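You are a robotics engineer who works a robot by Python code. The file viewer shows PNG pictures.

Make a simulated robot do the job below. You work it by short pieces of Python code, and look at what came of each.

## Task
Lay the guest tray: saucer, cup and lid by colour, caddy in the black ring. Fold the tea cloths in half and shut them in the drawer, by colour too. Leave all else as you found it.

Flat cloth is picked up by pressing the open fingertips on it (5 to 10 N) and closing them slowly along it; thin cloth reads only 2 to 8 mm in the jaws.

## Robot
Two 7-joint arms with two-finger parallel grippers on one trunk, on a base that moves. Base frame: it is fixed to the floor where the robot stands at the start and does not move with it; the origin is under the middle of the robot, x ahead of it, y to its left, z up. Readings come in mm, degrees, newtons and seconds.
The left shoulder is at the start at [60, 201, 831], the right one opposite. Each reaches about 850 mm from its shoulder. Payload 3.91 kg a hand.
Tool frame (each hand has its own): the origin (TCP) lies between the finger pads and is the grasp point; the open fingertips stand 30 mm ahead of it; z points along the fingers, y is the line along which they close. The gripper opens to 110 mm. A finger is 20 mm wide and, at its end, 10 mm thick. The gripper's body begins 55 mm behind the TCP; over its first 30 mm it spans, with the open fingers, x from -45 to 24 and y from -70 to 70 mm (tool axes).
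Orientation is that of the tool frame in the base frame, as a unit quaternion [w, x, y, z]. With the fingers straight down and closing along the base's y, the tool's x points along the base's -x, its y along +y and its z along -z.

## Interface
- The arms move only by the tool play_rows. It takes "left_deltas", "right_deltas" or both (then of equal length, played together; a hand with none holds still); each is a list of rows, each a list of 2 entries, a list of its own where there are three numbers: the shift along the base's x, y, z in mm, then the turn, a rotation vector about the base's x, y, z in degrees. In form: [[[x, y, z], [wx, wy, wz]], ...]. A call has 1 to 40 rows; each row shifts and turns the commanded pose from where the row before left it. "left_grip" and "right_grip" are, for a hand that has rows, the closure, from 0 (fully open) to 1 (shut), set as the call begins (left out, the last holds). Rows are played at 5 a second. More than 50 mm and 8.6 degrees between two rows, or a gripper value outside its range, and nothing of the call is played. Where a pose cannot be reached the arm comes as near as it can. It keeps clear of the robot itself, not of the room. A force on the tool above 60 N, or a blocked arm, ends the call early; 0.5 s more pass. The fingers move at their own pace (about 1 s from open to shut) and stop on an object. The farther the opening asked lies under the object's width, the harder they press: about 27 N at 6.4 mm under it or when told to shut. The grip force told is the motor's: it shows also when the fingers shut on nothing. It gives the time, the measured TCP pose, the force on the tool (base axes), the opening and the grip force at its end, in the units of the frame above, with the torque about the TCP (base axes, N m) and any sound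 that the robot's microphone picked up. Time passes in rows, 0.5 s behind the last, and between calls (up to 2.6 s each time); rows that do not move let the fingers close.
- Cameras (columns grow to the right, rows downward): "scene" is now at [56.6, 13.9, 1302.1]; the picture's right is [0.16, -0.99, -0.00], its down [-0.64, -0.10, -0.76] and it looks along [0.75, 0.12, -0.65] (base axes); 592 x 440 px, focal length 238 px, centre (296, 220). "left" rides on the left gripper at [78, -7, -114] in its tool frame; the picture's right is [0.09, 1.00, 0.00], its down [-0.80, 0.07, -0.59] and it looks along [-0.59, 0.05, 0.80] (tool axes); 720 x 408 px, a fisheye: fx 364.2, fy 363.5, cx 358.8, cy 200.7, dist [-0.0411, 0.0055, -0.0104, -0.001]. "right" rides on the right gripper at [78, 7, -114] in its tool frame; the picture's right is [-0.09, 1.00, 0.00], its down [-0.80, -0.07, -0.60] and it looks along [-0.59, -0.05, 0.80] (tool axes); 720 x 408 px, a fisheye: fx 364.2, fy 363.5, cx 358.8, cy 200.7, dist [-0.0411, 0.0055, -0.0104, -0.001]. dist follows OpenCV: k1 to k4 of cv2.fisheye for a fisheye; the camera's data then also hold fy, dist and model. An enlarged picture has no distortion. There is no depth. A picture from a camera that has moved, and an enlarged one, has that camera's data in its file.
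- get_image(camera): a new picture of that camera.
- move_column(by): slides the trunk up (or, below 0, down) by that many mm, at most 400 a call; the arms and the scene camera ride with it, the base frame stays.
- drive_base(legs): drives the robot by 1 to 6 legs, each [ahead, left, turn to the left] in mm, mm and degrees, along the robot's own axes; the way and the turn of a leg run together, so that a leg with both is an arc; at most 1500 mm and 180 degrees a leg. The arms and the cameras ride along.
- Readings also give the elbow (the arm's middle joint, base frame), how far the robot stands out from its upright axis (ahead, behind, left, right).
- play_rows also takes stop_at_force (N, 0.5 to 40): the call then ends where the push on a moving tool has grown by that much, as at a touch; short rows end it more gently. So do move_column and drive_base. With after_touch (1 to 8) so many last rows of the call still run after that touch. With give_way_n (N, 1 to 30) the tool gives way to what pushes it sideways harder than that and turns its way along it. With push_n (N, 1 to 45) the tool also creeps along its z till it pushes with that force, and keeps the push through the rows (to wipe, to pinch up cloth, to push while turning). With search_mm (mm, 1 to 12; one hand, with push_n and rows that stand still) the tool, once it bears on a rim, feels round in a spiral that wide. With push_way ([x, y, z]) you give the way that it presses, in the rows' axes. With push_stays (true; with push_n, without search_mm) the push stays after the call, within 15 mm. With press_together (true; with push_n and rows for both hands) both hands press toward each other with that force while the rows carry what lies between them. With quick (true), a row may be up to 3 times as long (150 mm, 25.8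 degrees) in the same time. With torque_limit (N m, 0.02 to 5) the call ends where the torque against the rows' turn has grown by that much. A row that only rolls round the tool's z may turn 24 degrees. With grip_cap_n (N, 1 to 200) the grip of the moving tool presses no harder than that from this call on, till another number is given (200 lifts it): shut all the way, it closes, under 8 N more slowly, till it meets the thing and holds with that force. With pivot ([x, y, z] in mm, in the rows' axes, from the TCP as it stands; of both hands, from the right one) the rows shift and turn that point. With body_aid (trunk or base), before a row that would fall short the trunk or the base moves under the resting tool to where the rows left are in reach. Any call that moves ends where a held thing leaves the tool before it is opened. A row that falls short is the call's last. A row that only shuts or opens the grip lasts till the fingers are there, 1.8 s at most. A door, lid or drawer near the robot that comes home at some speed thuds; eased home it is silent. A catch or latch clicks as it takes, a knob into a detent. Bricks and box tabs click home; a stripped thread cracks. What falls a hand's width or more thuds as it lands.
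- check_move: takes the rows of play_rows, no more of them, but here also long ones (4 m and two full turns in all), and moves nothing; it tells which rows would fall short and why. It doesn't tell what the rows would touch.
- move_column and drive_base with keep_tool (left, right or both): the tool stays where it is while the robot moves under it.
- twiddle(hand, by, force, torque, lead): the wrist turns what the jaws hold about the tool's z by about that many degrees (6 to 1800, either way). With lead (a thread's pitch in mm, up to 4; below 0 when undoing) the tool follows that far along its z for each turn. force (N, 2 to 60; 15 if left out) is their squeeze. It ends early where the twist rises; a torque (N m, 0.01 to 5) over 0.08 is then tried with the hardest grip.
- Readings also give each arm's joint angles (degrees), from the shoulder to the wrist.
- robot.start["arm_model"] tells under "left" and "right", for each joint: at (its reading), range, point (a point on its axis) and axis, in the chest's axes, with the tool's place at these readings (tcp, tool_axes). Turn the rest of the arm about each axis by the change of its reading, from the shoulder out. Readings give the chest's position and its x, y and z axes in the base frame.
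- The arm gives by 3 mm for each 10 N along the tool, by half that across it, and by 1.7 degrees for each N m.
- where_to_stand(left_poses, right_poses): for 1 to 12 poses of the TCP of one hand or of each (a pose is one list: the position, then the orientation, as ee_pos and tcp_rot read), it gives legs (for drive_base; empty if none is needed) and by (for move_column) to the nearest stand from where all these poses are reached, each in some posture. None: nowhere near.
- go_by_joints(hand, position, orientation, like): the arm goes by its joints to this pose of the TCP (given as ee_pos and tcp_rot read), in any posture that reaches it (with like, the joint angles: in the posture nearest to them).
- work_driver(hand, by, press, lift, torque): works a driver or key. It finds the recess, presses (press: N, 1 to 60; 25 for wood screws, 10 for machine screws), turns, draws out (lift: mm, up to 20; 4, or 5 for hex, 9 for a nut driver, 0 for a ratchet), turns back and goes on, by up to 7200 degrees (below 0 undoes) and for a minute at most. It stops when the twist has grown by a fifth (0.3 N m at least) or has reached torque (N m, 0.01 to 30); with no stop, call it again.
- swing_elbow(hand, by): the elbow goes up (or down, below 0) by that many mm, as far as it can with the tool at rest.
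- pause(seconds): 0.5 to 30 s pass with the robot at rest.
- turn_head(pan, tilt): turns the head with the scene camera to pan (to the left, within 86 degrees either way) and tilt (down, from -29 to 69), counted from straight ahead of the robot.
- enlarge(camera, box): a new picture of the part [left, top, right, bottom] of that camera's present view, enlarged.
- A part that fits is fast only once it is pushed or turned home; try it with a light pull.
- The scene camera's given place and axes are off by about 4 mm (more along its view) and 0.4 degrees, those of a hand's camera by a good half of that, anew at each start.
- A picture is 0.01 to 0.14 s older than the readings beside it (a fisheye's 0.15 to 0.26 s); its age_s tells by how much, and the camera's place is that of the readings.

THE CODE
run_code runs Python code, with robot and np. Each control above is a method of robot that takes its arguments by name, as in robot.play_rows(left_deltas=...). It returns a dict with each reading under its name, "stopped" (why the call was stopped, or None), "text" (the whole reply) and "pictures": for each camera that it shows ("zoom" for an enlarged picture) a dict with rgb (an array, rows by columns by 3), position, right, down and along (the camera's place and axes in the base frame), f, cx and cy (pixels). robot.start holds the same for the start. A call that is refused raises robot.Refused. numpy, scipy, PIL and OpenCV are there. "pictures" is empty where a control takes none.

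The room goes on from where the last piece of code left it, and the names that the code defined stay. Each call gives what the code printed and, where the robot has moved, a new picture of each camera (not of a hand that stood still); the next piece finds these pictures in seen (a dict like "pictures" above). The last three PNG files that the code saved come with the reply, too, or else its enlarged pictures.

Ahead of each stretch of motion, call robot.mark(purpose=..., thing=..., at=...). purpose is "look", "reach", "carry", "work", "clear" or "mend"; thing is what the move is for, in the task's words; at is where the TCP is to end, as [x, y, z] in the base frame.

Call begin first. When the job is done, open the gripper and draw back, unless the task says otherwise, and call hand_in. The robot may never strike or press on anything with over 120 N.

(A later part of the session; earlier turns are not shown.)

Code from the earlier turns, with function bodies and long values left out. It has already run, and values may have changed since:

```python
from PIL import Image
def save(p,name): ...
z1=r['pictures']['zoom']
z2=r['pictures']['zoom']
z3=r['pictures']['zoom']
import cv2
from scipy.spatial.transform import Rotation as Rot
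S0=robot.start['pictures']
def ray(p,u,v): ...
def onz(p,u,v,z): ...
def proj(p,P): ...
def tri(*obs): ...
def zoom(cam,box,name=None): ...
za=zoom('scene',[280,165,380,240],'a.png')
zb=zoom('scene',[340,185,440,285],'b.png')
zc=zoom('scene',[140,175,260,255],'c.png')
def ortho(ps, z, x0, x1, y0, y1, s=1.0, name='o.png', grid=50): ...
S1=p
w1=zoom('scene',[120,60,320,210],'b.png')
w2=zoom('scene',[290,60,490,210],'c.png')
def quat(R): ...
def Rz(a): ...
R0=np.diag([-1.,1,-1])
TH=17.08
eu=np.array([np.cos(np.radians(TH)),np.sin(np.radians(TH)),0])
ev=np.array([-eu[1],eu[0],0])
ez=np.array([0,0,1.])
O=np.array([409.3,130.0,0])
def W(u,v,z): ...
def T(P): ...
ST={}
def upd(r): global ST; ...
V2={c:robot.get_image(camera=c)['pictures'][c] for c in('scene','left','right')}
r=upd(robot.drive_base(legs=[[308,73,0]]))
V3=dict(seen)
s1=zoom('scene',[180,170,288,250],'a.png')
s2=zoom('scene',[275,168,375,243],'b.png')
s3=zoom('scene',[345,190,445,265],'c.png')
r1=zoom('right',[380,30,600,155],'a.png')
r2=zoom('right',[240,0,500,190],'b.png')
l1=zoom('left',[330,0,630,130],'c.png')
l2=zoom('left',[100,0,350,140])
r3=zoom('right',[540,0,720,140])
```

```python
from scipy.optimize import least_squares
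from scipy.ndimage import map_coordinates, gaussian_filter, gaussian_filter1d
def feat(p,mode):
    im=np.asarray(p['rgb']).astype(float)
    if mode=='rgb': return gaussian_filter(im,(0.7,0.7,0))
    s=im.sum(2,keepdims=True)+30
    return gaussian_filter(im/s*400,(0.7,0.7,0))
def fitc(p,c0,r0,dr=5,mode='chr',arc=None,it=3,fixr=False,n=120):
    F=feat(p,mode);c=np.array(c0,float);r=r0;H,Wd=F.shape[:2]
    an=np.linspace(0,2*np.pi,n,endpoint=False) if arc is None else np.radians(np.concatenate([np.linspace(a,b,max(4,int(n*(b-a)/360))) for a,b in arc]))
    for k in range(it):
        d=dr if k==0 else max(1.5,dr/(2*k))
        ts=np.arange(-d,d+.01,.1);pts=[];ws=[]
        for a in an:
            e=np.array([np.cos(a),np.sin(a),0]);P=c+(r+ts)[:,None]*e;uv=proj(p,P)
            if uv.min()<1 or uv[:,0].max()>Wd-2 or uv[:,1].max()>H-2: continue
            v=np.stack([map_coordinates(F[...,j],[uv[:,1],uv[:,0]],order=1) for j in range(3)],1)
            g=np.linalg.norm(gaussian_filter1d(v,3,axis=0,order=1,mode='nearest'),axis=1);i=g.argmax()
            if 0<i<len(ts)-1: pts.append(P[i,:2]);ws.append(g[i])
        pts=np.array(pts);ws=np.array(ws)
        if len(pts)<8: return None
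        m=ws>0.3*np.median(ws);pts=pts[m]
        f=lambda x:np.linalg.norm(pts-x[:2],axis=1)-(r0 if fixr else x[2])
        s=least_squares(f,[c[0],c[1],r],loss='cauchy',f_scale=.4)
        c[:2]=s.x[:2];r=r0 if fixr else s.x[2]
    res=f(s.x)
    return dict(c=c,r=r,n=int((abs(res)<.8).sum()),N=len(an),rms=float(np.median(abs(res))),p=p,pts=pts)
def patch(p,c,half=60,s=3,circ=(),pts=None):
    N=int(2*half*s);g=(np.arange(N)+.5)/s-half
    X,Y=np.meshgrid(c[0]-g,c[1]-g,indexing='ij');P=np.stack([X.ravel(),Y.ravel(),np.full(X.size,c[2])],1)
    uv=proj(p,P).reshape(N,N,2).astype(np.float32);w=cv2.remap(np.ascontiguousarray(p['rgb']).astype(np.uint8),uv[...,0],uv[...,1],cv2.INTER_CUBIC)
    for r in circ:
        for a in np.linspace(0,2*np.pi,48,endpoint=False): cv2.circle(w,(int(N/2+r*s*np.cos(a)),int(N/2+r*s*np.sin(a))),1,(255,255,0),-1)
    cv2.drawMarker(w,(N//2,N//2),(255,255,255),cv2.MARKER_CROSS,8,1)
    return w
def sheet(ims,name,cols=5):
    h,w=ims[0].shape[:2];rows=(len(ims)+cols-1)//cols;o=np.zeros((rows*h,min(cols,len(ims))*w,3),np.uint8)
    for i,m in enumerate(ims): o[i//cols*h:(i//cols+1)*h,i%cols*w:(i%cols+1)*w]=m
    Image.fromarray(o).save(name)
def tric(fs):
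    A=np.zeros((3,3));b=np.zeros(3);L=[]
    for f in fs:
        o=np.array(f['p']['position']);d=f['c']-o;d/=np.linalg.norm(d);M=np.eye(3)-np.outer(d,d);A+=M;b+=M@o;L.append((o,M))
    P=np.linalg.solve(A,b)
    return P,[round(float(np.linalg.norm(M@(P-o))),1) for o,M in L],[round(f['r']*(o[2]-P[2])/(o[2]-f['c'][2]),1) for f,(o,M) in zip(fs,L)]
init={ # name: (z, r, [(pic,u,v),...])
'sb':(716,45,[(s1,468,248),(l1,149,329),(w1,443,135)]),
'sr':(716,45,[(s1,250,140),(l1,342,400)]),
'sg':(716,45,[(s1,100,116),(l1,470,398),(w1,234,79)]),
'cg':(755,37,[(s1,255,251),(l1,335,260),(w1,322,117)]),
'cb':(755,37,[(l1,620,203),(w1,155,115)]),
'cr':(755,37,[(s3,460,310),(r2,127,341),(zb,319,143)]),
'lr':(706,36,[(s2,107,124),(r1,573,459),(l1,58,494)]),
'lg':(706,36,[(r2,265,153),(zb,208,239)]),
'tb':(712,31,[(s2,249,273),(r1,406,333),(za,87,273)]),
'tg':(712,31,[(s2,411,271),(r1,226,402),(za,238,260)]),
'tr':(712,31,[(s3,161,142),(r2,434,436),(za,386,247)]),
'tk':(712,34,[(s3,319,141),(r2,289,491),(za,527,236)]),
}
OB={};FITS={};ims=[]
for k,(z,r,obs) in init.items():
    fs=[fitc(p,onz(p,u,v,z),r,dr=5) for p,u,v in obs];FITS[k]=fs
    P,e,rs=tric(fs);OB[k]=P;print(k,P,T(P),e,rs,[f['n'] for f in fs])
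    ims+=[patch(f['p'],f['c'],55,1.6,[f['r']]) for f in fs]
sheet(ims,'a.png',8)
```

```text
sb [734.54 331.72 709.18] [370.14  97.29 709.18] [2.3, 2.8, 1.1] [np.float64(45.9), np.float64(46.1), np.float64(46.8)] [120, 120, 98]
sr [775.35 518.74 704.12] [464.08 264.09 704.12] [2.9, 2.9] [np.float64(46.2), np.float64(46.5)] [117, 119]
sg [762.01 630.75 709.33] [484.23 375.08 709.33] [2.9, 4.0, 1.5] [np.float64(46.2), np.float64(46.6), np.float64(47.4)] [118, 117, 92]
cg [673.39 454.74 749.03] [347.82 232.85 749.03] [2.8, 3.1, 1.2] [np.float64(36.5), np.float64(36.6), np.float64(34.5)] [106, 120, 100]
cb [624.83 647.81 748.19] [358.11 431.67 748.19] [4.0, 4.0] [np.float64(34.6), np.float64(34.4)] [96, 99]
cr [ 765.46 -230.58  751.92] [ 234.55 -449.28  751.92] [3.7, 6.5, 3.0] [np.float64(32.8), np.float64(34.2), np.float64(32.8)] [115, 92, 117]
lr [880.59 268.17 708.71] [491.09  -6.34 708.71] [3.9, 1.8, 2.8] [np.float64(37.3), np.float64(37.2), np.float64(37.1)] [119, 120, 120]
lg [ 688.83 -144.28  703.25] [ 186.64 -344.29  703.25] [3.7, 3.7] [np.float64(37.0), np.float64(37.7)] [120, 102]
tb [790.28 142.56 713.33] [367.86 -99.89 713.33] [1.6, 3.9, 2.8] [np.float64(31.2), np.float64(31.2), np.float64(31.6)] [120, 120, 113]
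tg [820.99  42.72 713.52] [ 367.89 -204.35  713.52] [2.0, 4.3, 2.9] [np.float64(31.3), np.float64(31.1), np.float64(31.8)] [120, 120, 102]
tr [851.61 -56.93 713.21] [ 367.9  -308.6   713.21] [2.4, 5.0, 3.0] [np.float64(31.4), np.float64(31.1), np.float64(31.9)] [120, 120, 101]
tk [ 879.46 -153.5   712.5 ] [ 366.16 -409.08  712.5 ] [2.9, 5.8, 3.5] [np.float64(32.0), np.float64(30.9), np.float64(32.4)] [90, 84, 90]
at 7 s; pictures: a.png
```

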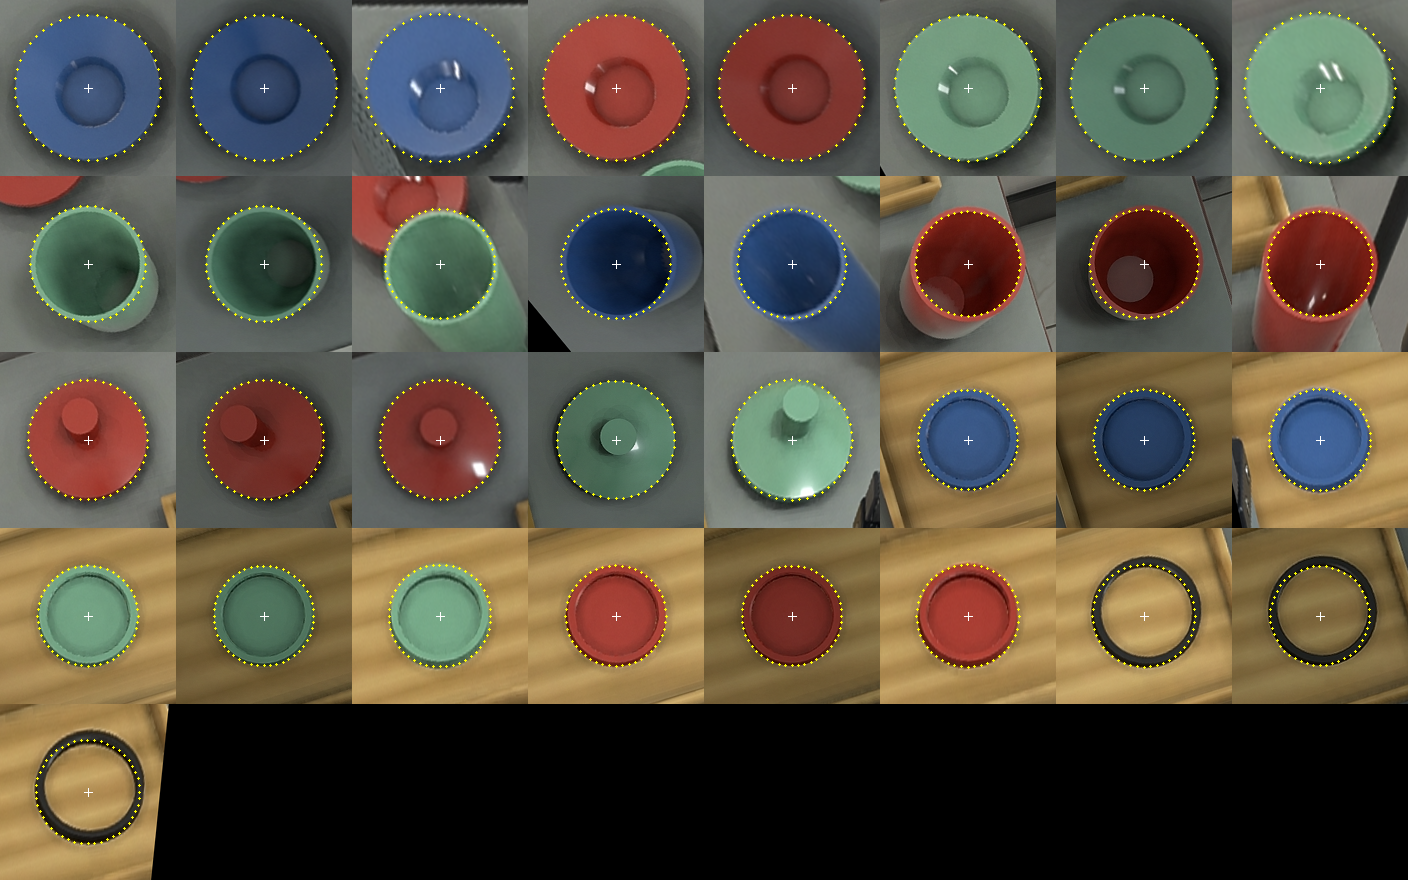

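```python
q1=zoom('scene',[400,200,520,290],'a.png')
q2=zoom('scene',[225,0,345,145],'b.png')
q3=zoom('scene',[395,90,545,205],'c.png')
print(T(onz(s2,300,50,702)),T(onz(s1,300,41,702)))
```

```text
[ 556.74 -148.16  702.  ] [554.72 235.45 702.  ]
at 7 s; pictures: a.png, b.png, c.png
```

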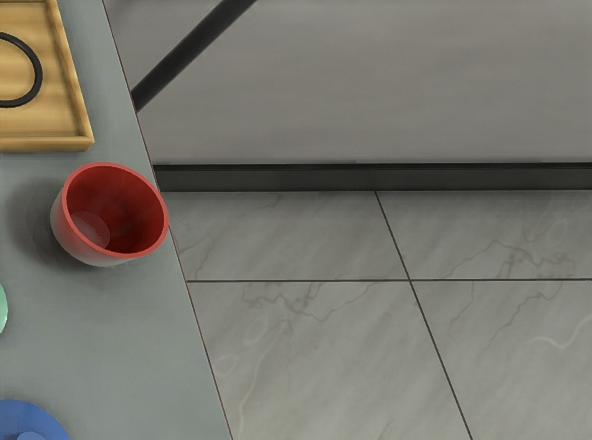

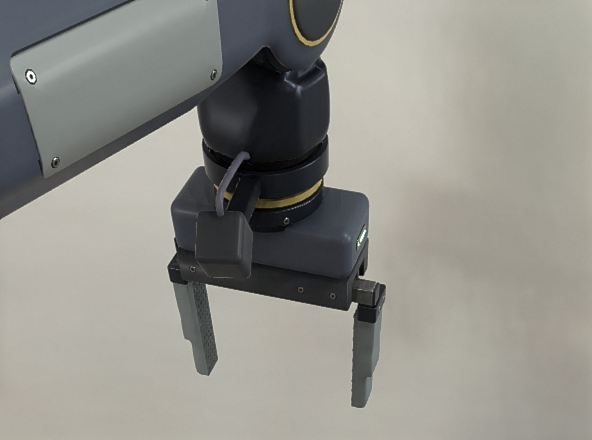

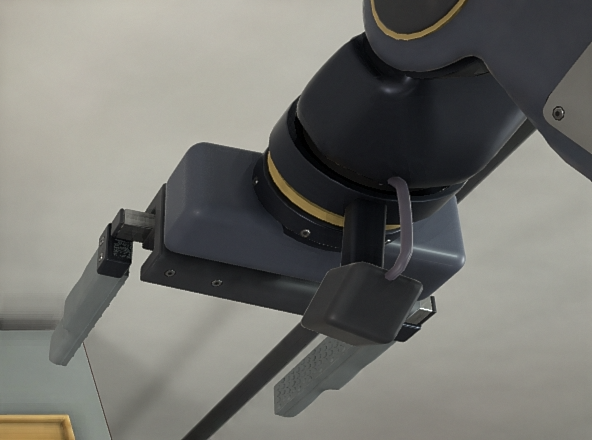

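```python
print('skirt foot',T(onz(q1,300,191,0)),T(onz(q1,580,190,0)),'top@80',T(onz(q1,300,164,80)),T(onz(q1,300,164,100)))
print('pole',tri((q1,243,5),(S0['scene'],405,218)))
# cloth corner features for calibration
cp={'y_fl':[(z1,77,419),(S0['left'],295,45),(S0['right'],638,101),(w2,46,367)],
'y_fr':[(z1,346,391),(S0['left'],107,108),(S0['right'],434,162),(w2,294,371)],
'w_fr':[(z2,536,428),(S0['left'],319,33),(S0['right'],652,93),(w1,519,371)],
'w_br':[(z2,530,234),(S0['left'],363,236),(S0['right'],633,247),(w1,524,196),(s2,100,414),(r1,583,70),(l1,10,231)],
'w_bl':[(zc,307,330),(w1,313,194),(s1,240,372),(l1,335,152)],
'b_br':[(zc,270,338),(S0['left'],567,198),(w1,291,197),(s1,201,379),(l1,370,134)],
'y_bl':[(s2,141,407),(r1,528,103)],
'y_br':[(za,379,352),(w2,262,196),(s2,540,411),(s3,129,283),(r1,61,294),(r2,434,268)]}
def camof(p):
    if p['rgb'].shape[1]==592: return 'scene'
    return p.get('cam')
for p in (S0['left'],l1,l2,V3['left'],V2['left']): p['cam']='left'
for p in (S0['right'],r1,r2,r3,V3['right'],V2['right']): p['cam']='right'
CAL={c:np.zeros(6) for c in('scene','left','right')}
def cal(p,C=None):
    C=CAL if C is None else C
    if p.get('iscal'): p=p['raw']
    x=C[camof(p)];B=np.stack([p['right'],p['down'],p['along']],1).astype(float)
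    B2=B@Rot.from_rotvec(np.radians(x[3:])).as_matrix();q=dict(p)
    q.update(position=np.array(p['position'])+B@x[:3],right=B2[:,0],down=B2[:,1],along=B2[:,2],iscal=True,raw=p);return q
OBS=[] # (name, raw picture, u, v, sigma mm)
for k,l in cp.items():
    for p,u,v in l: OBS.append((k,p,u,v,1.5))
def addfit(k,f,sig=.7):
    uv=proj(f['p'],f['c'])[0];p=f['p'].get('raw',f['p']);OBS.append((k,p,uv[0],uv[1],sig))
for k in('sb','sr','sg','lr','lg','tb','tg','tr'):
    for f in FITS[k]: addfit(k,f,1.0 if f['p'] not in () and f['p']['position'][0]>200 else 1.5)
PTS={};ZP={} # z priors
def bundle(show=True):
    names=sorted({o[0] for o in OBS});cams=list(CAL)
    for n in names:
        if n not in PTS:
            l=[(cal(p),u,v) for k,p,u,v,s in OBS if k==n]
            PTS[n]=tri(*l)[0] if len(l)>1 else onz(*l[0],ZP[n][0])
    pre=[]
    for k,p,u,v,s in OBS:
        o,d=ray(p,u,v);B=np.stack([p['right'],p['down'],p['along']],1).astype(float);pre.append((names.index(k),cams.index(camof(p)),o,B,np.linalg.solve(B,d),s))
    I=np.array([a[0] for a in pre]);J=np.array([a[1] for a in pre]);Oo=np.array([a[2] for a in pre]);Bs=np.array([a[3] for a in pre]);D=np.array([a[4] for a in pre]);Sg=np.array([a[5] for a in pre])
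    sg=np.array([[3,3,5,.35,.35,.35],[2,2,2.5,.22,.22,.22],[2,2,2.5,.22,.22,.22]])
    def err(x):
        C=x[:18].reshape(3,6);P=x[18:].reshape(-1,3);Rm=Rot.from_rotvec(np.radians(C[:,3:])).as_matrix()
        o=Oo+np.einsum('nij,nj->ni',Bs,C[J,:3]);d=np.einsum('nij,njk,nk->ni',Bs,Rm[J],D);d/=np.linalg.norm(d,axis=1)[:,None]
        w=P[I]-o;return w-d*(w*d).sum(1)[:,None],C,P
    def f(x):
        e,C,P=err(x)
        ex=[(P[names.index(n),2]-z)/s for n,(z,s) in ZP.items() if n in names]
        for grp in SAMEZ:
            g=[P[names.index(n),2] for n in grp if n in names]
            if len(g)>1: ex+=list((np.array(g)-np.mean(g))/.5)
        for n,(xy,s) in XYP.items():
            if n in names: ex+=list((P[names.index(n),:2]-xy)/s)
        return np.concatenate([(e/Sg[:,None]).ravel(),(C/sg).ravel(),ex])
    s=least_squares(f,np.concatenate([CAL[c] for c in cams]+[PTS[n] for n in names]),loss='soft_l1',f_scale=2)
    e,C,P=err(s.x)
    for i,c in enumerate(cams): CAL[c]=C[i].copy()
    for i,n in enumerate(names): PTS[n]=P[i].copy()
    if show:
        for c in cams: print(c,CAL[c])
        for i,n in enumerate(names): print(n,PTS[n],T(PTS[n]),np.round(np.linalg.norm(e[I==i],axis=1),1))
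SAMEZ=[list(cp),['sb','sr','sg'],['tb','tg','tr'],['lr','lg','lb'],['cg','cb','cr']];XYP={}
bundle()
```

```text
skirt foot [  565.55 -1153.72     0.  ] [  564.72 -1547.25     0.  ] top@80 [  570.89 -1106.35    80.  ] [  561.84 -1091.08   100.  ]
pole (array([1245.76, -481.  ,  396.46]), [29.0, 29.0])
scene [-2.16  0.21  0.22  0.11 -0.16  0.05]
left [ 0.09  0.1  -0.98  0.13  0.02 -0.24]
right [-1.41  0.85 -0.38  0.09 -0.17  0.03]
b_br [591.75 473.96 700.3 ] [275.42 275.21 700.3 ] [0.4 1.8 0.6 0.3 0.5]
lg [ 688.85 -143.19  703.9 ] [ 186.98 -343.25  703.9 ] [0.1 0.2]
lr [882.47 270.31 703.93] [493.51  -4.85 703.93] [0.4 0.1 0.4]
sb [731.87 333.24 713.62] [368.03  99.53 713.62] [0.2 0.5 0.7]
sg [758.78 631.14 713.65] [481.26 376.4  713.65] [0.2 0.2 0.4]
sr [770.78 516.34 713.62] [459.01 263.13 713.62] [0.2 0.1]
tb [792.92 146.12 709.54] [371.44 -97.27 709.54] [0.2 0.3 0.4]
tg [823.87  45.54 709.56] [ 371.47 -202.5   709.56] [0.1 0.2 0.5]
tr [854.4  -54.79 709.58] [ 371.19 -307.37  709.58] [0.2 0.1 0.4]
w_bl [604.29 451.31 700.32] [280.76 249.87 700.32] [0.3 0.2 0.4 0.8]
w_br [673.2  210.78 700.35] [275.98  -0.29 700.35] [0.5 2.1 0.4 1.2 0.5 0.6 0.6]
w_fr [429.49 144.26 700.36] [ 23.49   7.7  700.36] [0.7 0.5 0.3 0.9]
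y_bl [685.08 187.5  700.32] [280.51 -26.04 700.32] [0.4 0.4]
y_br [753.83 -52.67 700.28] [ 275.69 -275.81  700.28] [0.2 1.3 0.1 0.7 0.7 0.9]
y_fl [442.08 121.14 700.37] [ 28.73 -18.1  700.37] [0.6 0.5 1.2 0.7]
y_fr [ 510.14 -118.3   700.27] [  23.46 -266.96  700.27] [1.5 1.4 0.9 0.6]
at 7 s; pictures: none, as the robot has not moved
```

```python
from scipy.spatial.transform import Slerp
def Rq(q): return Rot.from_quat([q[1],q[2],q[3],q[0]]).as_matrix()
def pose(h): return np.array(ST[h+'_ee_pos'],float),Rq(ST[h+'_tcp_rot'])
def RY(a): return Rz(a)@R0
def dense(P0,Q0,wps,rad=40):
    Ps=[np.array(P0,float)]+[np.array(w[0],float) for w in wps]
    Qs=[Q0]
    for w in wps: Qs.append(Qs[-1] if len(w)<2 or w[1] is None else (RY(w[1]) if np.isscalar(w[1]) else w[1]))
    n=len(Ps);pts=[];ks=[]
    L=[np.linalg.norm(Ps[i+1]-Ps[i]) for i in range(n-1)]
    def lin(k):
        i=min(int(k),n-2);return Ps[i]+(k-i)*(Ps[i+1]-Ps[i])
    ks=np.linspace(0,n-1,200*(n-1)+1);pts=np.array([lin(k) for k in ks])
    for i in range(1,n-1):
        r=wps[i-1][2] if len(wps[i-1])>2 else rad
        a=min(r/max(L[i-1],1e-6),.5);b=min(r/max(L[i],1e-6),.5)
        if r<=0: continue
        A,B,Cc=lin(i-a),Ps[i],lin(i+b)
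        for j in np.where((ks>i-a)&(ks<i+b))[0]:
            t=.5*(ks[j]-(i-a))/a if ks[j]<i else .5+.5*(ks[j]-i)/b
            pts[j]=(1-t)**2*A+2*t*(1-t)*B+t*t*Cc
    rs=Slerp(np.arange(n),Rot.from_matrix(np.array(Qs)))(ks)
    return pts,rs
def timing(pts,rs,v,w,N=None,ramp=2.5):
    ds=np.maximum(np.linalg.norm(np.diff(pts,axis=0),axis=1)/v,np.degrees((rs[1:]*rs[:-1].inv()).magnitude())/w)+1e-9
    s=np.r_[0,np.cumsum(ds)]
    n=max(2,int(np.ceil(s[-1]+min(ramp,max(1,s[-1])))))
    if N is not None: n=N
    t=(np.arange(n)+.5);rp=min(ramp,n/2);vel=np.minimum(1,np.minimum(t,n-t)/rp);vel=np.sin(vel*np.pi/2)
    c=np.r_[0,np.cumsum(vel)];c*=s[-1]/c[-1]
    idx=np.interp(c,s,np.arange(len(s)))
    P=np.stack([np.interp(idx,np.arange(len(s)),pts[:,k]) for k in range(3)],1)
    Rr=Slerp(np.arange(len(s)),rs)(np.clip(idx,0,len(s)-1))
    return P,Rr
def torows(P,Rr):
    return [[[round(float(x),3) for x in P[i+1]-P[i]],[round(float(x),3) for x in np.degrees((Rr[i+1]*Rr[i].inv()).as_rotvec())]] for i in range(len(P)-1)]
ZERO=[[0,0,0],[0,0,0]]
def plan(v=42,w=7.5,rad=40,**hands):
    D={h:dense(*pose(h),wps,rad) for h,wps in hands.items() if wps}
    N=max(len(timing(*d,v,w)[0])-1 for d in D.values())
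    return {h+'_deltas':torows(*timing(*d,v,w,N)) for h,d in D.items()}
def brief(r,hs=('left','right')):
    for h in hs:
        P,Q=np.array(r[h+'_ee_pos']),Rq(r[h+'_tcp_rot']);e=Rot.from_matrix(Q@R0.T).as_euler('xyz',degrees=True)
        print(h,P,'T',T(P).round(1),'rpy',e.round(1),'F',r[h+'_force'],'tq',r[h+'_ft_torque'],'open',r[h+'_opening'],'gf',r[h+'_gripper_force'],'j',r[h+'_joint angles'])
    ex=[l for l in r['text'].split('\n') if not l.startswith(('left_','right_','trunk travel','stands out','chest','head pan','robot x'))]
    print('   stopped:',r['stopped'],'|',' / '.join(ex),'| chest z',r['chest position'][2])
def go(left=None,right=None,v=42,w=7.5,rad=40,check=True,hold=0,**kw):
    rows=plan(v=v,w=w,rad=rad,left=left,right=right)
    for k in rows: rows[k]=rows[k]+[ZERO]*hold
    if check:
        c=robot.check_move(**rows)
        if check=='only': print(c['text']); return c
        if not okcheck(c): print('CHECK:',c['text']); raise RuntimeError('check failed')
    r=upd(robot.play_rows(**rows,**kw));brief(r,[k[:-7] for k in rows]);return r
c=go(left=[([732,333,825],-30)],check='only');print({k:v for k,v in c.items()})
for P,a in((PTS['sg'],44),(PTS['sr'],35),(PTS['tr'],-30),(PTS['lr'],10)):
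    go(left=[([P[0],P[1],830],a),([P[0],P[1],734],a)],check='only')
```

```text
every row is in reach
{'stopped': None, 'text': 'every row is in reach', 'every row is in reach': '', 'pictures': {}}
every row is in reach
every row is in reach
every row is in reach
every row is in reach
at 7 s; pictures: scene
```

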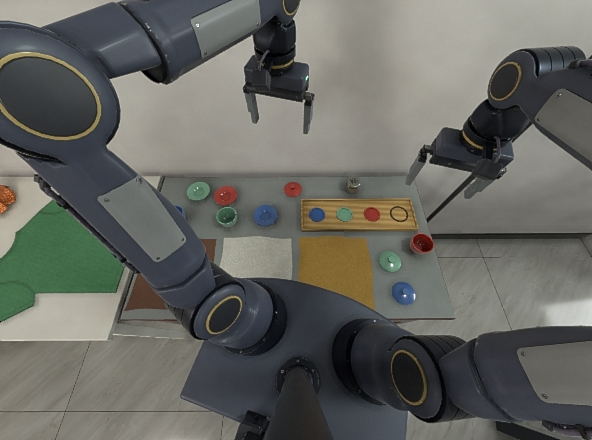

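```python
def okcheck(c): return c['text'].startswith('every row is in reach')
def hz(cam,box,name=None):
    p=zoom(cam,box,name)
    if cam!='scene': p['cam']=cam
    return p
def zat(cam,P,half=70,name=None):
    """enlarged picture round a base-frame point"""
    p=robot.get_image(camera=cam)['pictures'][cam]
    if cam!='scene': p['cam']=cam
    P=np.array(P,float);uv=proj(cal(p),[P+[a*half,b*half,0] for a in(-1,0,1) for b in(-1,0,1) if a*b==0])
    c=(uv.max(0)+uv.min(0))/2;h=(uv.max(0)-uv.min(0))/2;H,Wd=p['rgb'].shape[:2]
    box=[max(0,c[0]-h[0]),max(0,c[1]-h[1]),min(Wd,c[0]+h[0]),min(H,c[1]+h[1])]
    return hz(cam,box,name)
robot.mark(purpose='reach',thing='blue saucer',at=[732,333,734])
go(left=[([732,333,815],-30)])
h1=zat('left',PTS['sb'],65,'a.png')
```

```text
left [729.9 333.8 817.1] T [366.3 100.6 817.1] rpy [ -0.3   0.2 -29.9] F [0.5, -0.3, -0.3] tq [0.01, 0.01, 0.0] open 109.9 gf 0.1 j [5.6, 40.1, -7.2, 111.6, -32.6, 28.7, -11.8]
   stopped: None | t: 10.0 / left joints allow a turn about the tool's z of: [190.0, -270.0] | chest z 1060.7
at 10 s; pictures: scene, left, a.png
```

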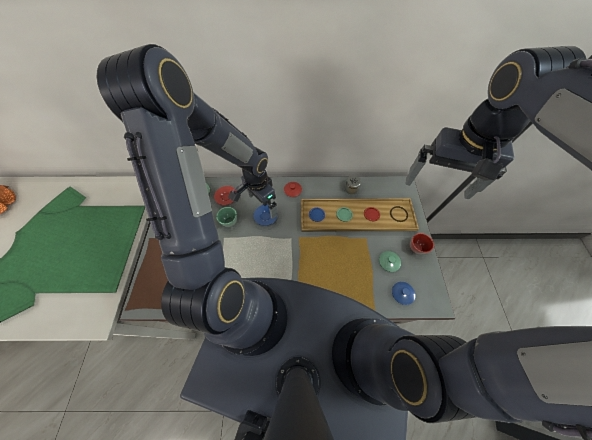

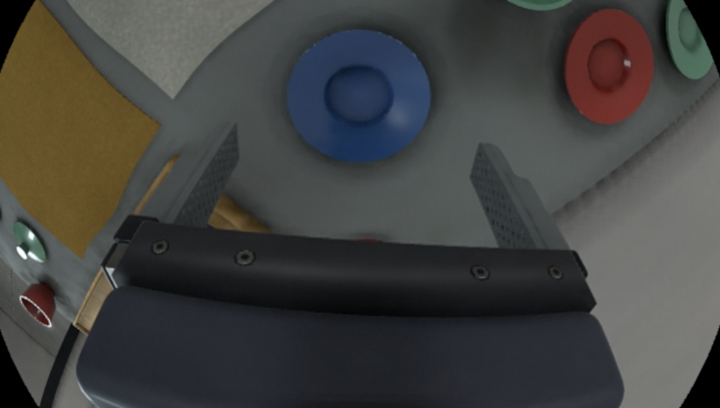

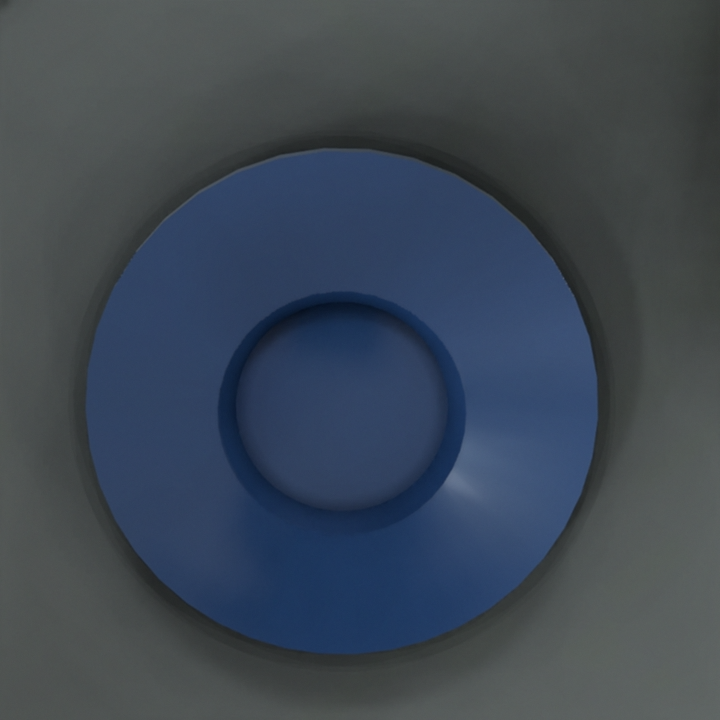

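```python
r=robot.get_image(camera='left');print(r['text']); 
RAD={'sb':46.2,'sr':46.2,'sg':46.2,'tb':31.2,'tg':31.2,'tr':31.2,'lr':37.2,'lg':37.2,'lb':37.2}
def look(cam,names,half=None,sig=.5,add=True,name='b.png',arcs={},mode='chr',dr=4):
    ims=[];out={}
    for k in names:
        p=cal(zat(cam,PTS[k],half or RAD[k]*1.35));f=fitc(p,PTS[k],RAD[k],dr=dr,arc=arcs.get(k),mode=mode)
        if f is None: print(k,'no fit');continue
        print(k,'fit',f['c'],'d',f['c']-PTS[k],'r %.2f'%f['r'],f['n'],'/',f['N']);out[k]=f
        ims.append(patch(p,f['c'],RAD[k]*1.35,130/(RAD[k]*1.35),[f['r']]))
        if add and f['n']>.6*f['N']: addfit(k,f,sig)
    if ims and name: sheet([cv2.resize(i,(260,260)) for i in ims],name,5)
    return out
look('left',['sb','sr','sg']);bundle()
hs=zat('scene',PTS['sb']+[0,0,100],110,'a.png')
```

```text
taken
sb fit [733.43 331.77 713.62] d [ 1.56 -1.47  0.  ] r 45.92 120 / 120
sr fit [772.36 517.64 713.62] d [1.57 1.29 0.  ] r 46.50 104 / 120
sg fit [759.12 634.21 713.65] d [0.34 3.06 0.  ] r 47.44 71 / 120
scene [-1.77  0.61  0.1   0.18 -0.14  0.08]
left [-0.43 -0.31 -0.9   0.04  0.01 -0.23]
right [-1.74  1.16 -0.61  0.05 -0.2   0.04]
b_br [592.52 473.29 700.77] [275.96 274.34 700.77] [0.4 2.3 0.7 0.4 0.5]
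lg [ 689.22 -143.76  704.42] [ 187.17 -343.9   704.42] [0.1 0.3]
lr [883.09 269.65 704.45] [493.9   -5.67 704.45] [0.4 0.2 0.3]
sb [732.28 331.84 715.74] [368.02  98.07 715.74] [0.7 0.2 1.2 0.3]
sg [759.03 629.32 715.71] [480.96 374.58 715.71] [0.1 0.2 0.2]
sr [770.99 515.22 715.74] [458.88 262.   715.74] [0.3 0.5 0.2]
tb [793.45 145.42 710.23] [371.73 -98.09 710.23] [0.2 0.4 0.3]
tg [824.32  44.86 710.26] [ 371.71 -203.28  710.26] [0.  0.2 0.4]
tr [854.78 -55.46 710.28] [ 371.36 -308.12  710.28] [0.2 0.1 0.3]
w_bl [605.15 450.67 700.8 ] [281.4  249.01 700.8 ] [0.2 0.3 0.3 0.7]
w_br [673.78 210.18 700.81] [276.37  -1.04 700.81] [0.5 1.9 0.4 1.  0.3 0.6 0.7]
w_fr [429.83 143.69 700.83] [ 23.65   7.05 700.83] [0.8 0.6 0.2 1. ]
y_bl [685.72 186.91 700.79] [280.95 -26.79 700.79] [0.3 0.3]
y_br [754.33 -53.33 700.76] [ 275.97 -276.58  700.76] [0.2 1.5 0.1 0.6 0.8 1. ]
y_fl [442.4  120.58 700.84] [ 28.87 -18.73 700.84] [0.6 0.6 1.1 0.8]
y_fr [ 510.33 -118.81  700.73] [  23.49 -267.51  700.73] [1.4 1.7 0.8 0.8]
at 10 s; pictures: b.png, a.png
```

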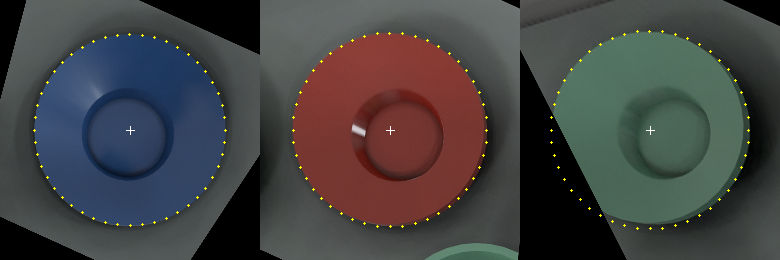

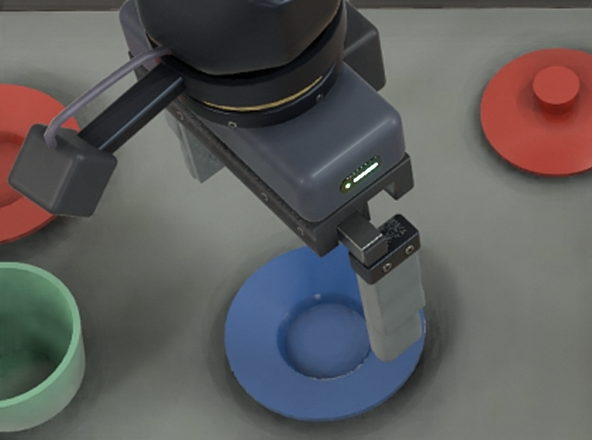

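```python
REL={}
for h in('left','right'):
    p=S0[h];Q=Rq(robot.start[h+'_tcp_rot']);P=np.array(robot.start[h+'_ee_pos'])
    B=np.stack([p['right'],p['down'],p['along']],1)
    REL[h]=(Q.T@(p['position']-P),Q.T@B);print(REL[h])
def tcp_from(p,h):
    p=p.get('raw',p);B=np.stack([p['right'],p['down'],p['along']],1);Q=Rot.from_matrix(B@np.linalg.inv(REL[h][1])).as_matrix();return p['position']-Q@REL[h][0],Q
for p in (seen['left'],h1,robot.get_image(camera='left')['pictures']['left']):
    P,Q=tcp_from(p,'left');print(P,Rot.from_matrix(Q@R0.T).as_euler('xyz',degrees=True))
```

```text
(array([  77.2,   -8. , -113.7]), array([[ 0.09, -0.8 , -0.59],
       [ 1.  ,  0.07,  0.05],
       [-0.  , -0.59,  0.8 ]]))
(array([  78.73,    6.33, -115.83]), array([[-0.09, -0.8 , -0.59],
       [ 1.  , -0.07, -0.05],
       [ 0.  , -0.6 ,  0.8 ]]))
[731.32 334.27 816.92] [ -0.27   0.18 -29.73]
[731.32 334.27 816.92] [ -0.27   0.18 -29.73]
[731.32 334.27 816.92] [ -0.27   0.18 -29.73]
at 10 s; pictures: none, as the robot has not moved
```

```python
for h,l in (('left',[(S0['left'],[445.8,184.0,929.1]),(V2['left'],[446.4,183.6,1158.7]),(V3['left'],[758.6,252.1,1159.0]),(h1,[729.9,333.8,817.1])]),('right',[(S0['right'],[407.4,-179.5,883.9]),(V2['right'],[408.0,-178.9,1115.4]),(V3['right'],[719.2,-110.8,1115.2])])):
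    for p,e in l:
        P,Q=tcp_from(p,h);print(h,P,e,Q.T@(p['position']-np.array(e)))
print(robot.get_image(camera='right')['pictures']['right']['position'],V3['right']['position'])
print(robot.get_image(camera='scene')['pictures']['scene']['position'],V3['scene']['position'])
```

```text
left [445.8 184.  929.1] [445.8, 184.0, 929.1] [  77.2   -8.  -113.7]
left [ 445.53  183.95 1158.67] [446.4, 183.6, 1158.7] [  78.07   -7.65 -113.67]
left [ 756.41  253.65 1159.75] [758.6, 252.1, 1159.0] [  79.39   -6.46 -114.45]
left [731.32 334.27 816.92] [729.9, 333.8, 817.1] [  76.2    -6.88 -113.53]
right [ 407.4 -179.5  883.9] [407.4, -179.5, 883.9] [  78.73    6.33 -115.83]
right [ 409.09 -178.11 1111.58] [408.0, -178.9, 1115.4] [  77.63    7.11 -112.01]
right [ 718.92 -109.03 1113.17] [719.2, -110.8, 1115.2] [  79.01    8.1  -113.79]
[ 641.  -101.6 1228.7] [ 640.5 -102.6 1229.2]
[ 345.    89.9 1503.5] [ 345.3   89.7 1503.5]
at 10 s; pictures: none, as the robot has not moved
```

```python
REL['left']=(np.array([77.8,-7.1,-113.9]),REL['left'][1]);REL['right']=(np.array([78.2,7.1,-113.9]),REL['right'][1])
CMD={'left':(np.array([730.8,333.4,816.3]),RY(-29.9)),'right':(np.array([719.0,-110.3,1114.8]),Rq(ST['right_tcp_rot']))}
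def meas(h):
    P,Q=np.array(ST[h+'_ee_pos'],float),Rq(ST[h+'_tcp_rot'])
    return P,Q
def pose(h): return CMD[h]
def after(r,rows,gain=.35):
    upd(r)
    for k,rw in rows.items():
        h=k[:-7];P,Q=CMD[h];P=P.copy()
        for d,w in rw: P=P+np.array(d);Q=Rot.from_rotvec(np.radians(w)).as_matrix()@Q
        Pm,Qm=meas(h)
        if r['stopped'] or np.linalg.norm(Pm-P)>6: CMD[h]=(Pm,Qm)
        else:
            dq=Rot.from_matrix(Qm@Q.T).as_rotvec()
            CMD[h]=(P+gain*(Pm-P),Rot.from_rotvec(gain*dq).as_matrix()@Q)
def play(rows,gain=.35,**kw):
    r=robot.play_rows(**rows,**kw);after(r,rows,gain);brief(r,[k[:-7] for k in rows]);return r
def go(left=None,right=None,v=42,w=7.5,rad=40,check=True,hold=0,gain=.35,**kw):
    rows=plan(v=v,w=w,rad=rad,left=left,right=right)
    for k in rows: rows[k]=rows[k]+[ZERO]*hold
    if check:
        c=robot.check_move(**rows)
        if check=='only': print(c['text']); return c
        if not okcheck(c): print('CHECK:',c['text']); raise RuntimeError('check failed')
    return play(rows,gain,**kw)
def grip(h,g,n=1,**kw):
    hs=[h] if isinstance(h,str) else h
    return play({a+'_deltas':[ZERO]*n for a in hs},gain=0,**{a+'_grip':g for a in hs},**kw)
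def G(mm): return float(np.clip(1-mm/110,0,1))
p=PTS['sb']
r=go(left=[([p[0],p[1],790],-30),([p[0],p[1],734.5],-30)],v=25)
print(r['left_force'])
if not r['stopped'] and abs(r['left_force'][2])<3:
    grip('left',1,grip_cap_n=15)
    h2=zat('left',PTS['sb'],70,'a.png')
```

```text
left [731.  333.5 733.5] T [367.3 100.  733.5] rpy [ -0.3   0.2 -29.9] F [-0.4, 0.8, -0.3] tq [0.0, -0.02, 0.02] open 109.9 gf 0.1 j [6.3, 54.0, -11.7, 107.6, -35.4, 17.7, -8.7]
   stopped: None | t: 11.7 / left joints allow a turn about the tool's z of: [190.0, -270.0] | chest z 1060.7
[-0.4, 0.8, -0.3]
left [730.  333.1 735.8] T [366.2 100.  735.8] rpy [ -0.1   0.1 -30. ] F [-1.7, -1.5, 2.7] tq [-0.02, 0.0, -0.01] open 89.1 gf 12.4 j [6.2, 53.9, -11.7, 107.7, -35.4, 17.7, -8.8]
   stopped: None | t: 13.0 / left joints allow a turn about the tool's z of: [190.0, -270.0] | chest z 1060.7
at 13 s; pictures: scene, left, a.png
```

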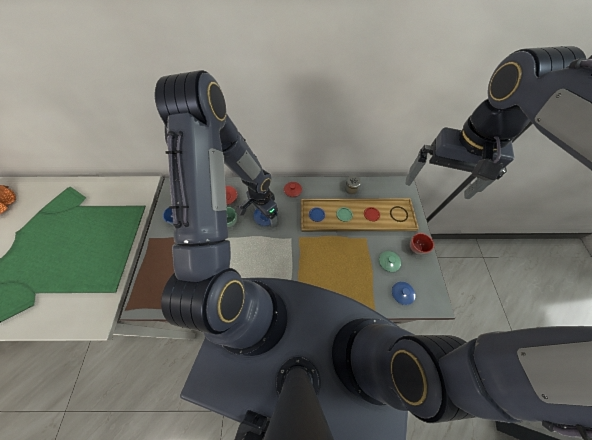

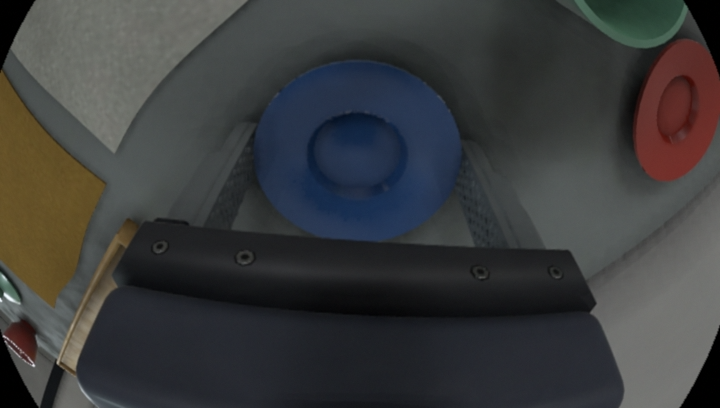

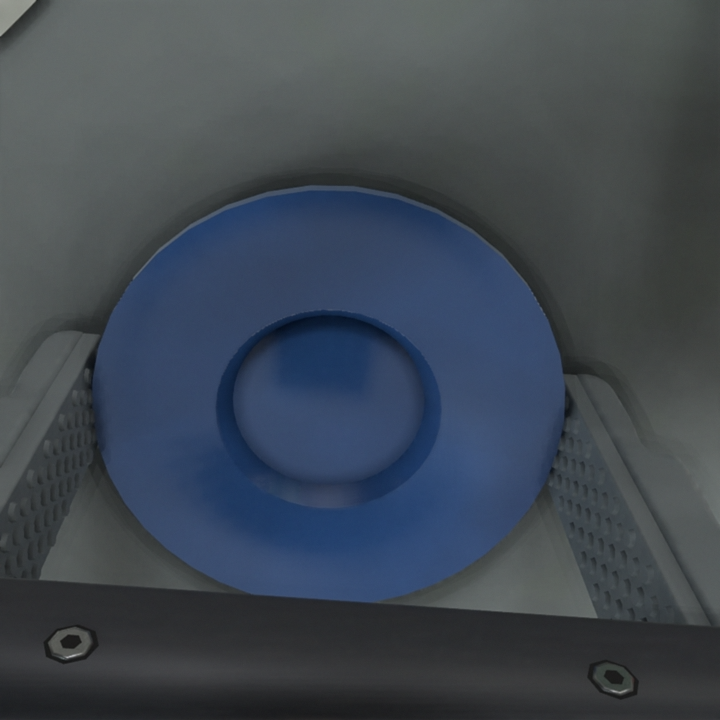

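```python
def toolpic(p,h):
    """picture with its camera set in a frame at the TCP, hand pointing down at yaw 0"""
    q=dict(p.get('raw',p));q.pop('iscal',None);t,B=REL[h];B=R0@B
    q.update(position=R0@t,right=B[:,0],down=B[:,1],along=B[:,2],cam=h);return cal(q)
def inhand(h,r,z0,box=(230,30,490,260),arc=((100,260),(-70,-35),(35,70)),mode='chr',dr=5,name='b.png',c0=(0,0)):
    p=toolpic(hz(h,box),h);f=fitc(p,[c0[0],c0[1],z0],r,dr=dr,arc=arc,mode=mode)
    o=p['position'];c=o+(f['c']-o)*r/f['r']
    print('in hand: at z0',f['c'],'r %.2f'%f['r'],'-> by size',c,f['n'],'/',f['N'],'rms %.2f'%f['rms'])
    if name: Image.fromarray(patch(p,f['c'],r*1.4,220/(r*1.4),[f['r']])).save(name)
    return f['c'],c
ih=inhand('left',46.0,-19)
for k in('ee',):
    print(CMD['left'][0],tcp_from(h2,'left')[0])
```

```text
in hand: at z0 [  0.83  -1.13 -19.  ] r 45.28 -> by size [  2.08  -1.03 -21.11] 75 / 75 rms 0.01
[731.83 332.42 734.15] [731.03 334.42 734.77]
at 13 s; pictures: b.png
```

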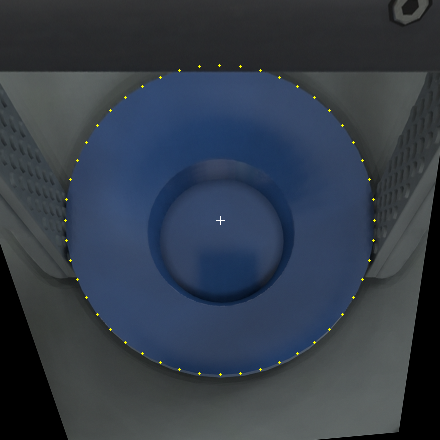

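```python
NIH=[0]
def add_inhand(h,c,sz=1.0):
    NIH[0]+=1;n='ih%d'%NIH[0];p=toolpic(hz(h,(230,30,490,260)),h);uv=proj(p,c)[0]
    OBS.append((n,p['raw'],uv[0],uv[1],.3));PTS[n]=np.array(c,float);ZP[n]=(c[2],sz);XYP[n]=(np.array([c[0],0.]),np.array([20,.3]));return n
n=add_inhand('left',np.array([1.9,-1.04,-20.8]))
ZP['sb']=(713.9,.7)
bundle(False);print(CAL,PTS[n],PTS['tb'],PTS['sb'])
off=PTS[n][:2]*[1,0]
def tcp_for(P,yaw,off): return np.array(P[:2])-(Rz(yaw)[:2,:2]@off)
t=tcp_for(PTS['tb'],-30,off);print(t)
robot.mark(purpose='carry',thing='blue saucer',at=[t[0],t[1],742])
P=CMD['left'][0]
go(left=[([P[0],P[1],795],-30),([t[0],t[1],795],-30),([t[0],t[1],757],-30)],v=36)
k1=zat('scene',PTS['tb']+[0,0,20],80,'a.png');k2=zat('right',PTS['tb']+[0,0,20],80,'c.png')
ih=inhand('left',45.9,-20.8)
```

```text
{'scene': array([-2.43,  0.42,  0.56,  0.16, -0.12,  0.08]), 'left': array([ 0.66, -0.86, -0.34, -0.01, -0.04, -0.25]), 'right': array([-1.45,  1.03, -0.26,  0.06, -0.19,  0.04])} [  1.44  -0.07 -20.84] [793.47 145.82 709.87] [732.95 332.52 714.13]
[792.23 146.54]
left [790.1 146.3 756.8] T [368.8 -96.3 756.8] rpy [ -0.1  -0.1 -29.8] F [-0.7, -0.5, -0.2] tq [-0.02, 0.03, 0.0] open 89.0 gf 12.8 j [-16.2, 63.5, -6.9, 93.6, -27.3, 30.1, 7.8]
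   stopped: None | t: 15.6 / left joints allow a turn about the tool's z of: [200.0, -230.0] | chest z 1060.7
in hand: at z0 [  1.38  -0.05 -20.8 ] r 45.62 -> by size [  1.87  -0.01 -21.62] 75 / 75 rms 0.09
at 16 s; pictures: scene, left, a.png, c.png, b.png
```

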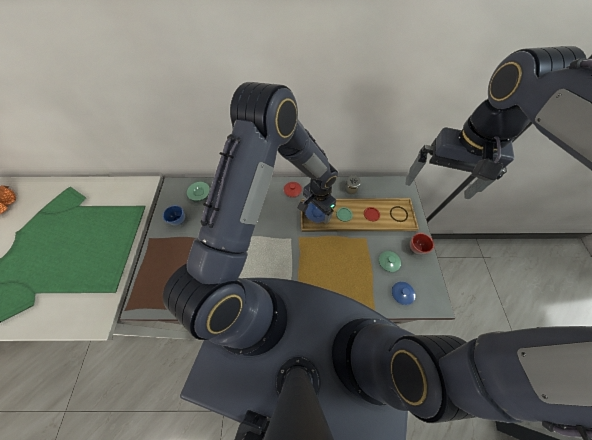

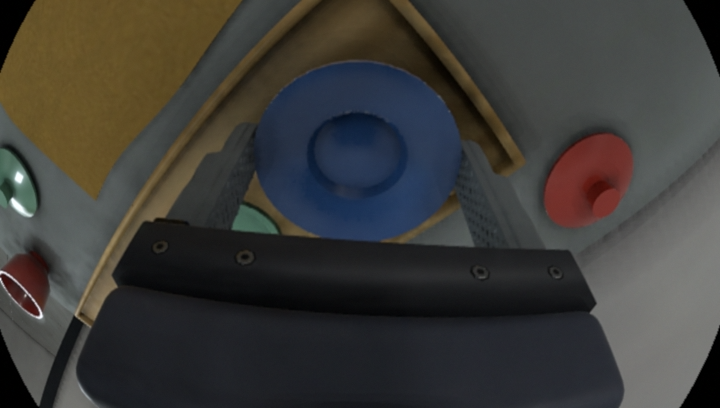

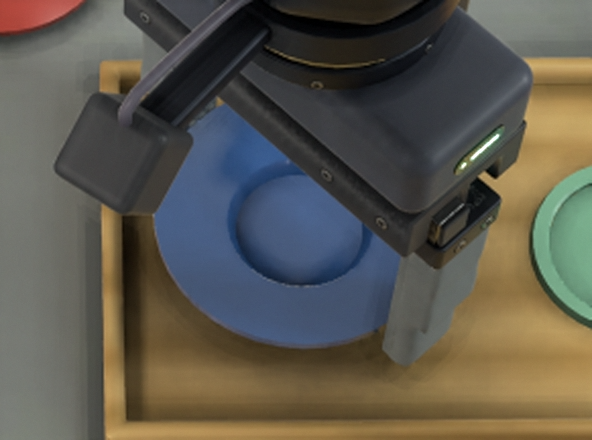

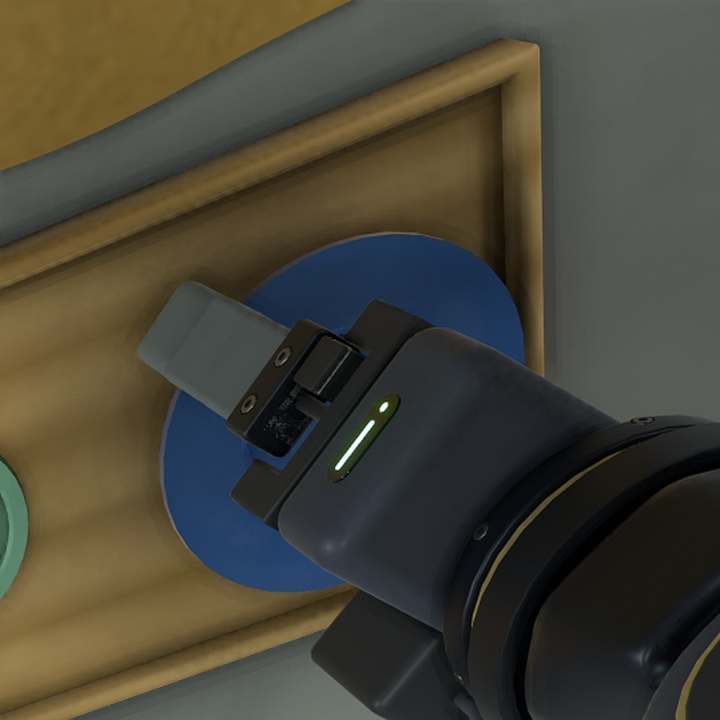

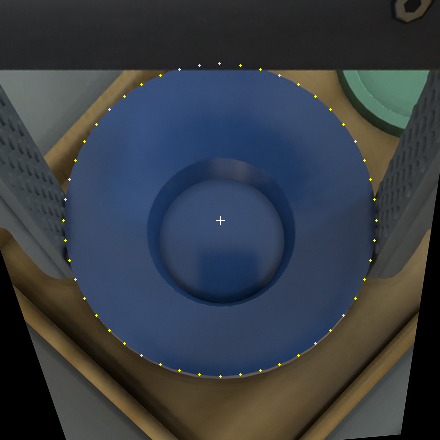

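```python
def vis_fit(p,c,r,dr=4,mode='chr'):
    f=fitc(cal(p),c,r,dr=dr,fixr=True,mode=mode);return f
fs=[vis_fit(k1,[793,146,735.8],46.0),vis_fit(k2,[793,146,735.8],46.0)]
for f in fs: print(f['c'],f['n'],f['c'][:2]-PTS['tb'][:2])
print(tric(fs), CMD['left'][0],tcp_from(seen['left'],'left')[0])
sheet([patch(f['p'],f['c'],65,3,[f['r']]) for f in fs],'a.png')
```

```text
[791.2 144.8 735.8] 57 [-2.27 -1.02]
[793.22 146.69 735.8 ] 47 [-0.25  0.86]
(array([791.84, 145.33, 736.81]), [1.2, 1.2], [np.float64(45.9), np.float64(45.9)]) [791.48 146.46 756.93] [789.5  146.03 755.52]
at 16 s; pictures: a.png
```

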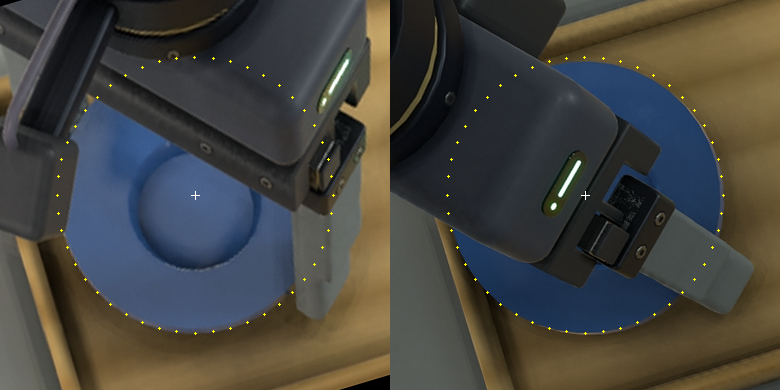

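```python
def setdown(h,dxy,zfast,zmin,F=3,step=1.5,**kw):
    P=CMD[h][0];d=zfast-P[2];n=max(1,int(np.ceil(abs(d)/5)))
    rows=[[[dxy[0]/n,dxy[1]/n,d/n],[0,0,0]]]*n+[[[0,0,-step],[0,0,0]]]*int(np.ceil((zfast-zmin)/step))
    rows=[[[float(x) for x in a],b] for a,b in rows]
    return play({h+'_deltas':rows},stop_at_force=F,**kw)
r=setdown('left',[1.8,.2],748,736)
k1=zat('scene',PTS['tb']+[0,0,10],80,'a.png');k2=zat('right',PTS['tb']+[0,0,10],80,'c.png')
ih=inhand('left',45.9,-20.8)
```

```text
left [793.9 146.7 744.5] T [372.5 -97.  744.5] rpy [ -0.1  -0.1 -30. ] F [-2.2, -0.1, -0.6] tq [-0.01, 0.1, 0.05] open 89.0 gf 12.8 j [-15.5, 65.4, -6.9, 92.1, -27.5, 29.6, 7.3]
   stopped: stopped in row 6 (left hand): the force on the tool changed by as much as was asked; the commanded pose now lies on the row's line, as far along as the tool got | t: 17.4 / left joints allow a turn about the tool's z of: [200.0, -230.0] / stopped in row 6 (left hand): the force on the tool changed by as much as was asked; the commanded pose now lies on the row's line, as far along as the tool got | chest z 1060.6
in hand: at z0 [  1.34  -0.06 -20.8 ] r 45.55 -> by size [  1.95  -0.01 -21.83] 75 / 75 rms 0.09
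at 17 s; pictures: scene, left, a.png, c.png, b.png
```

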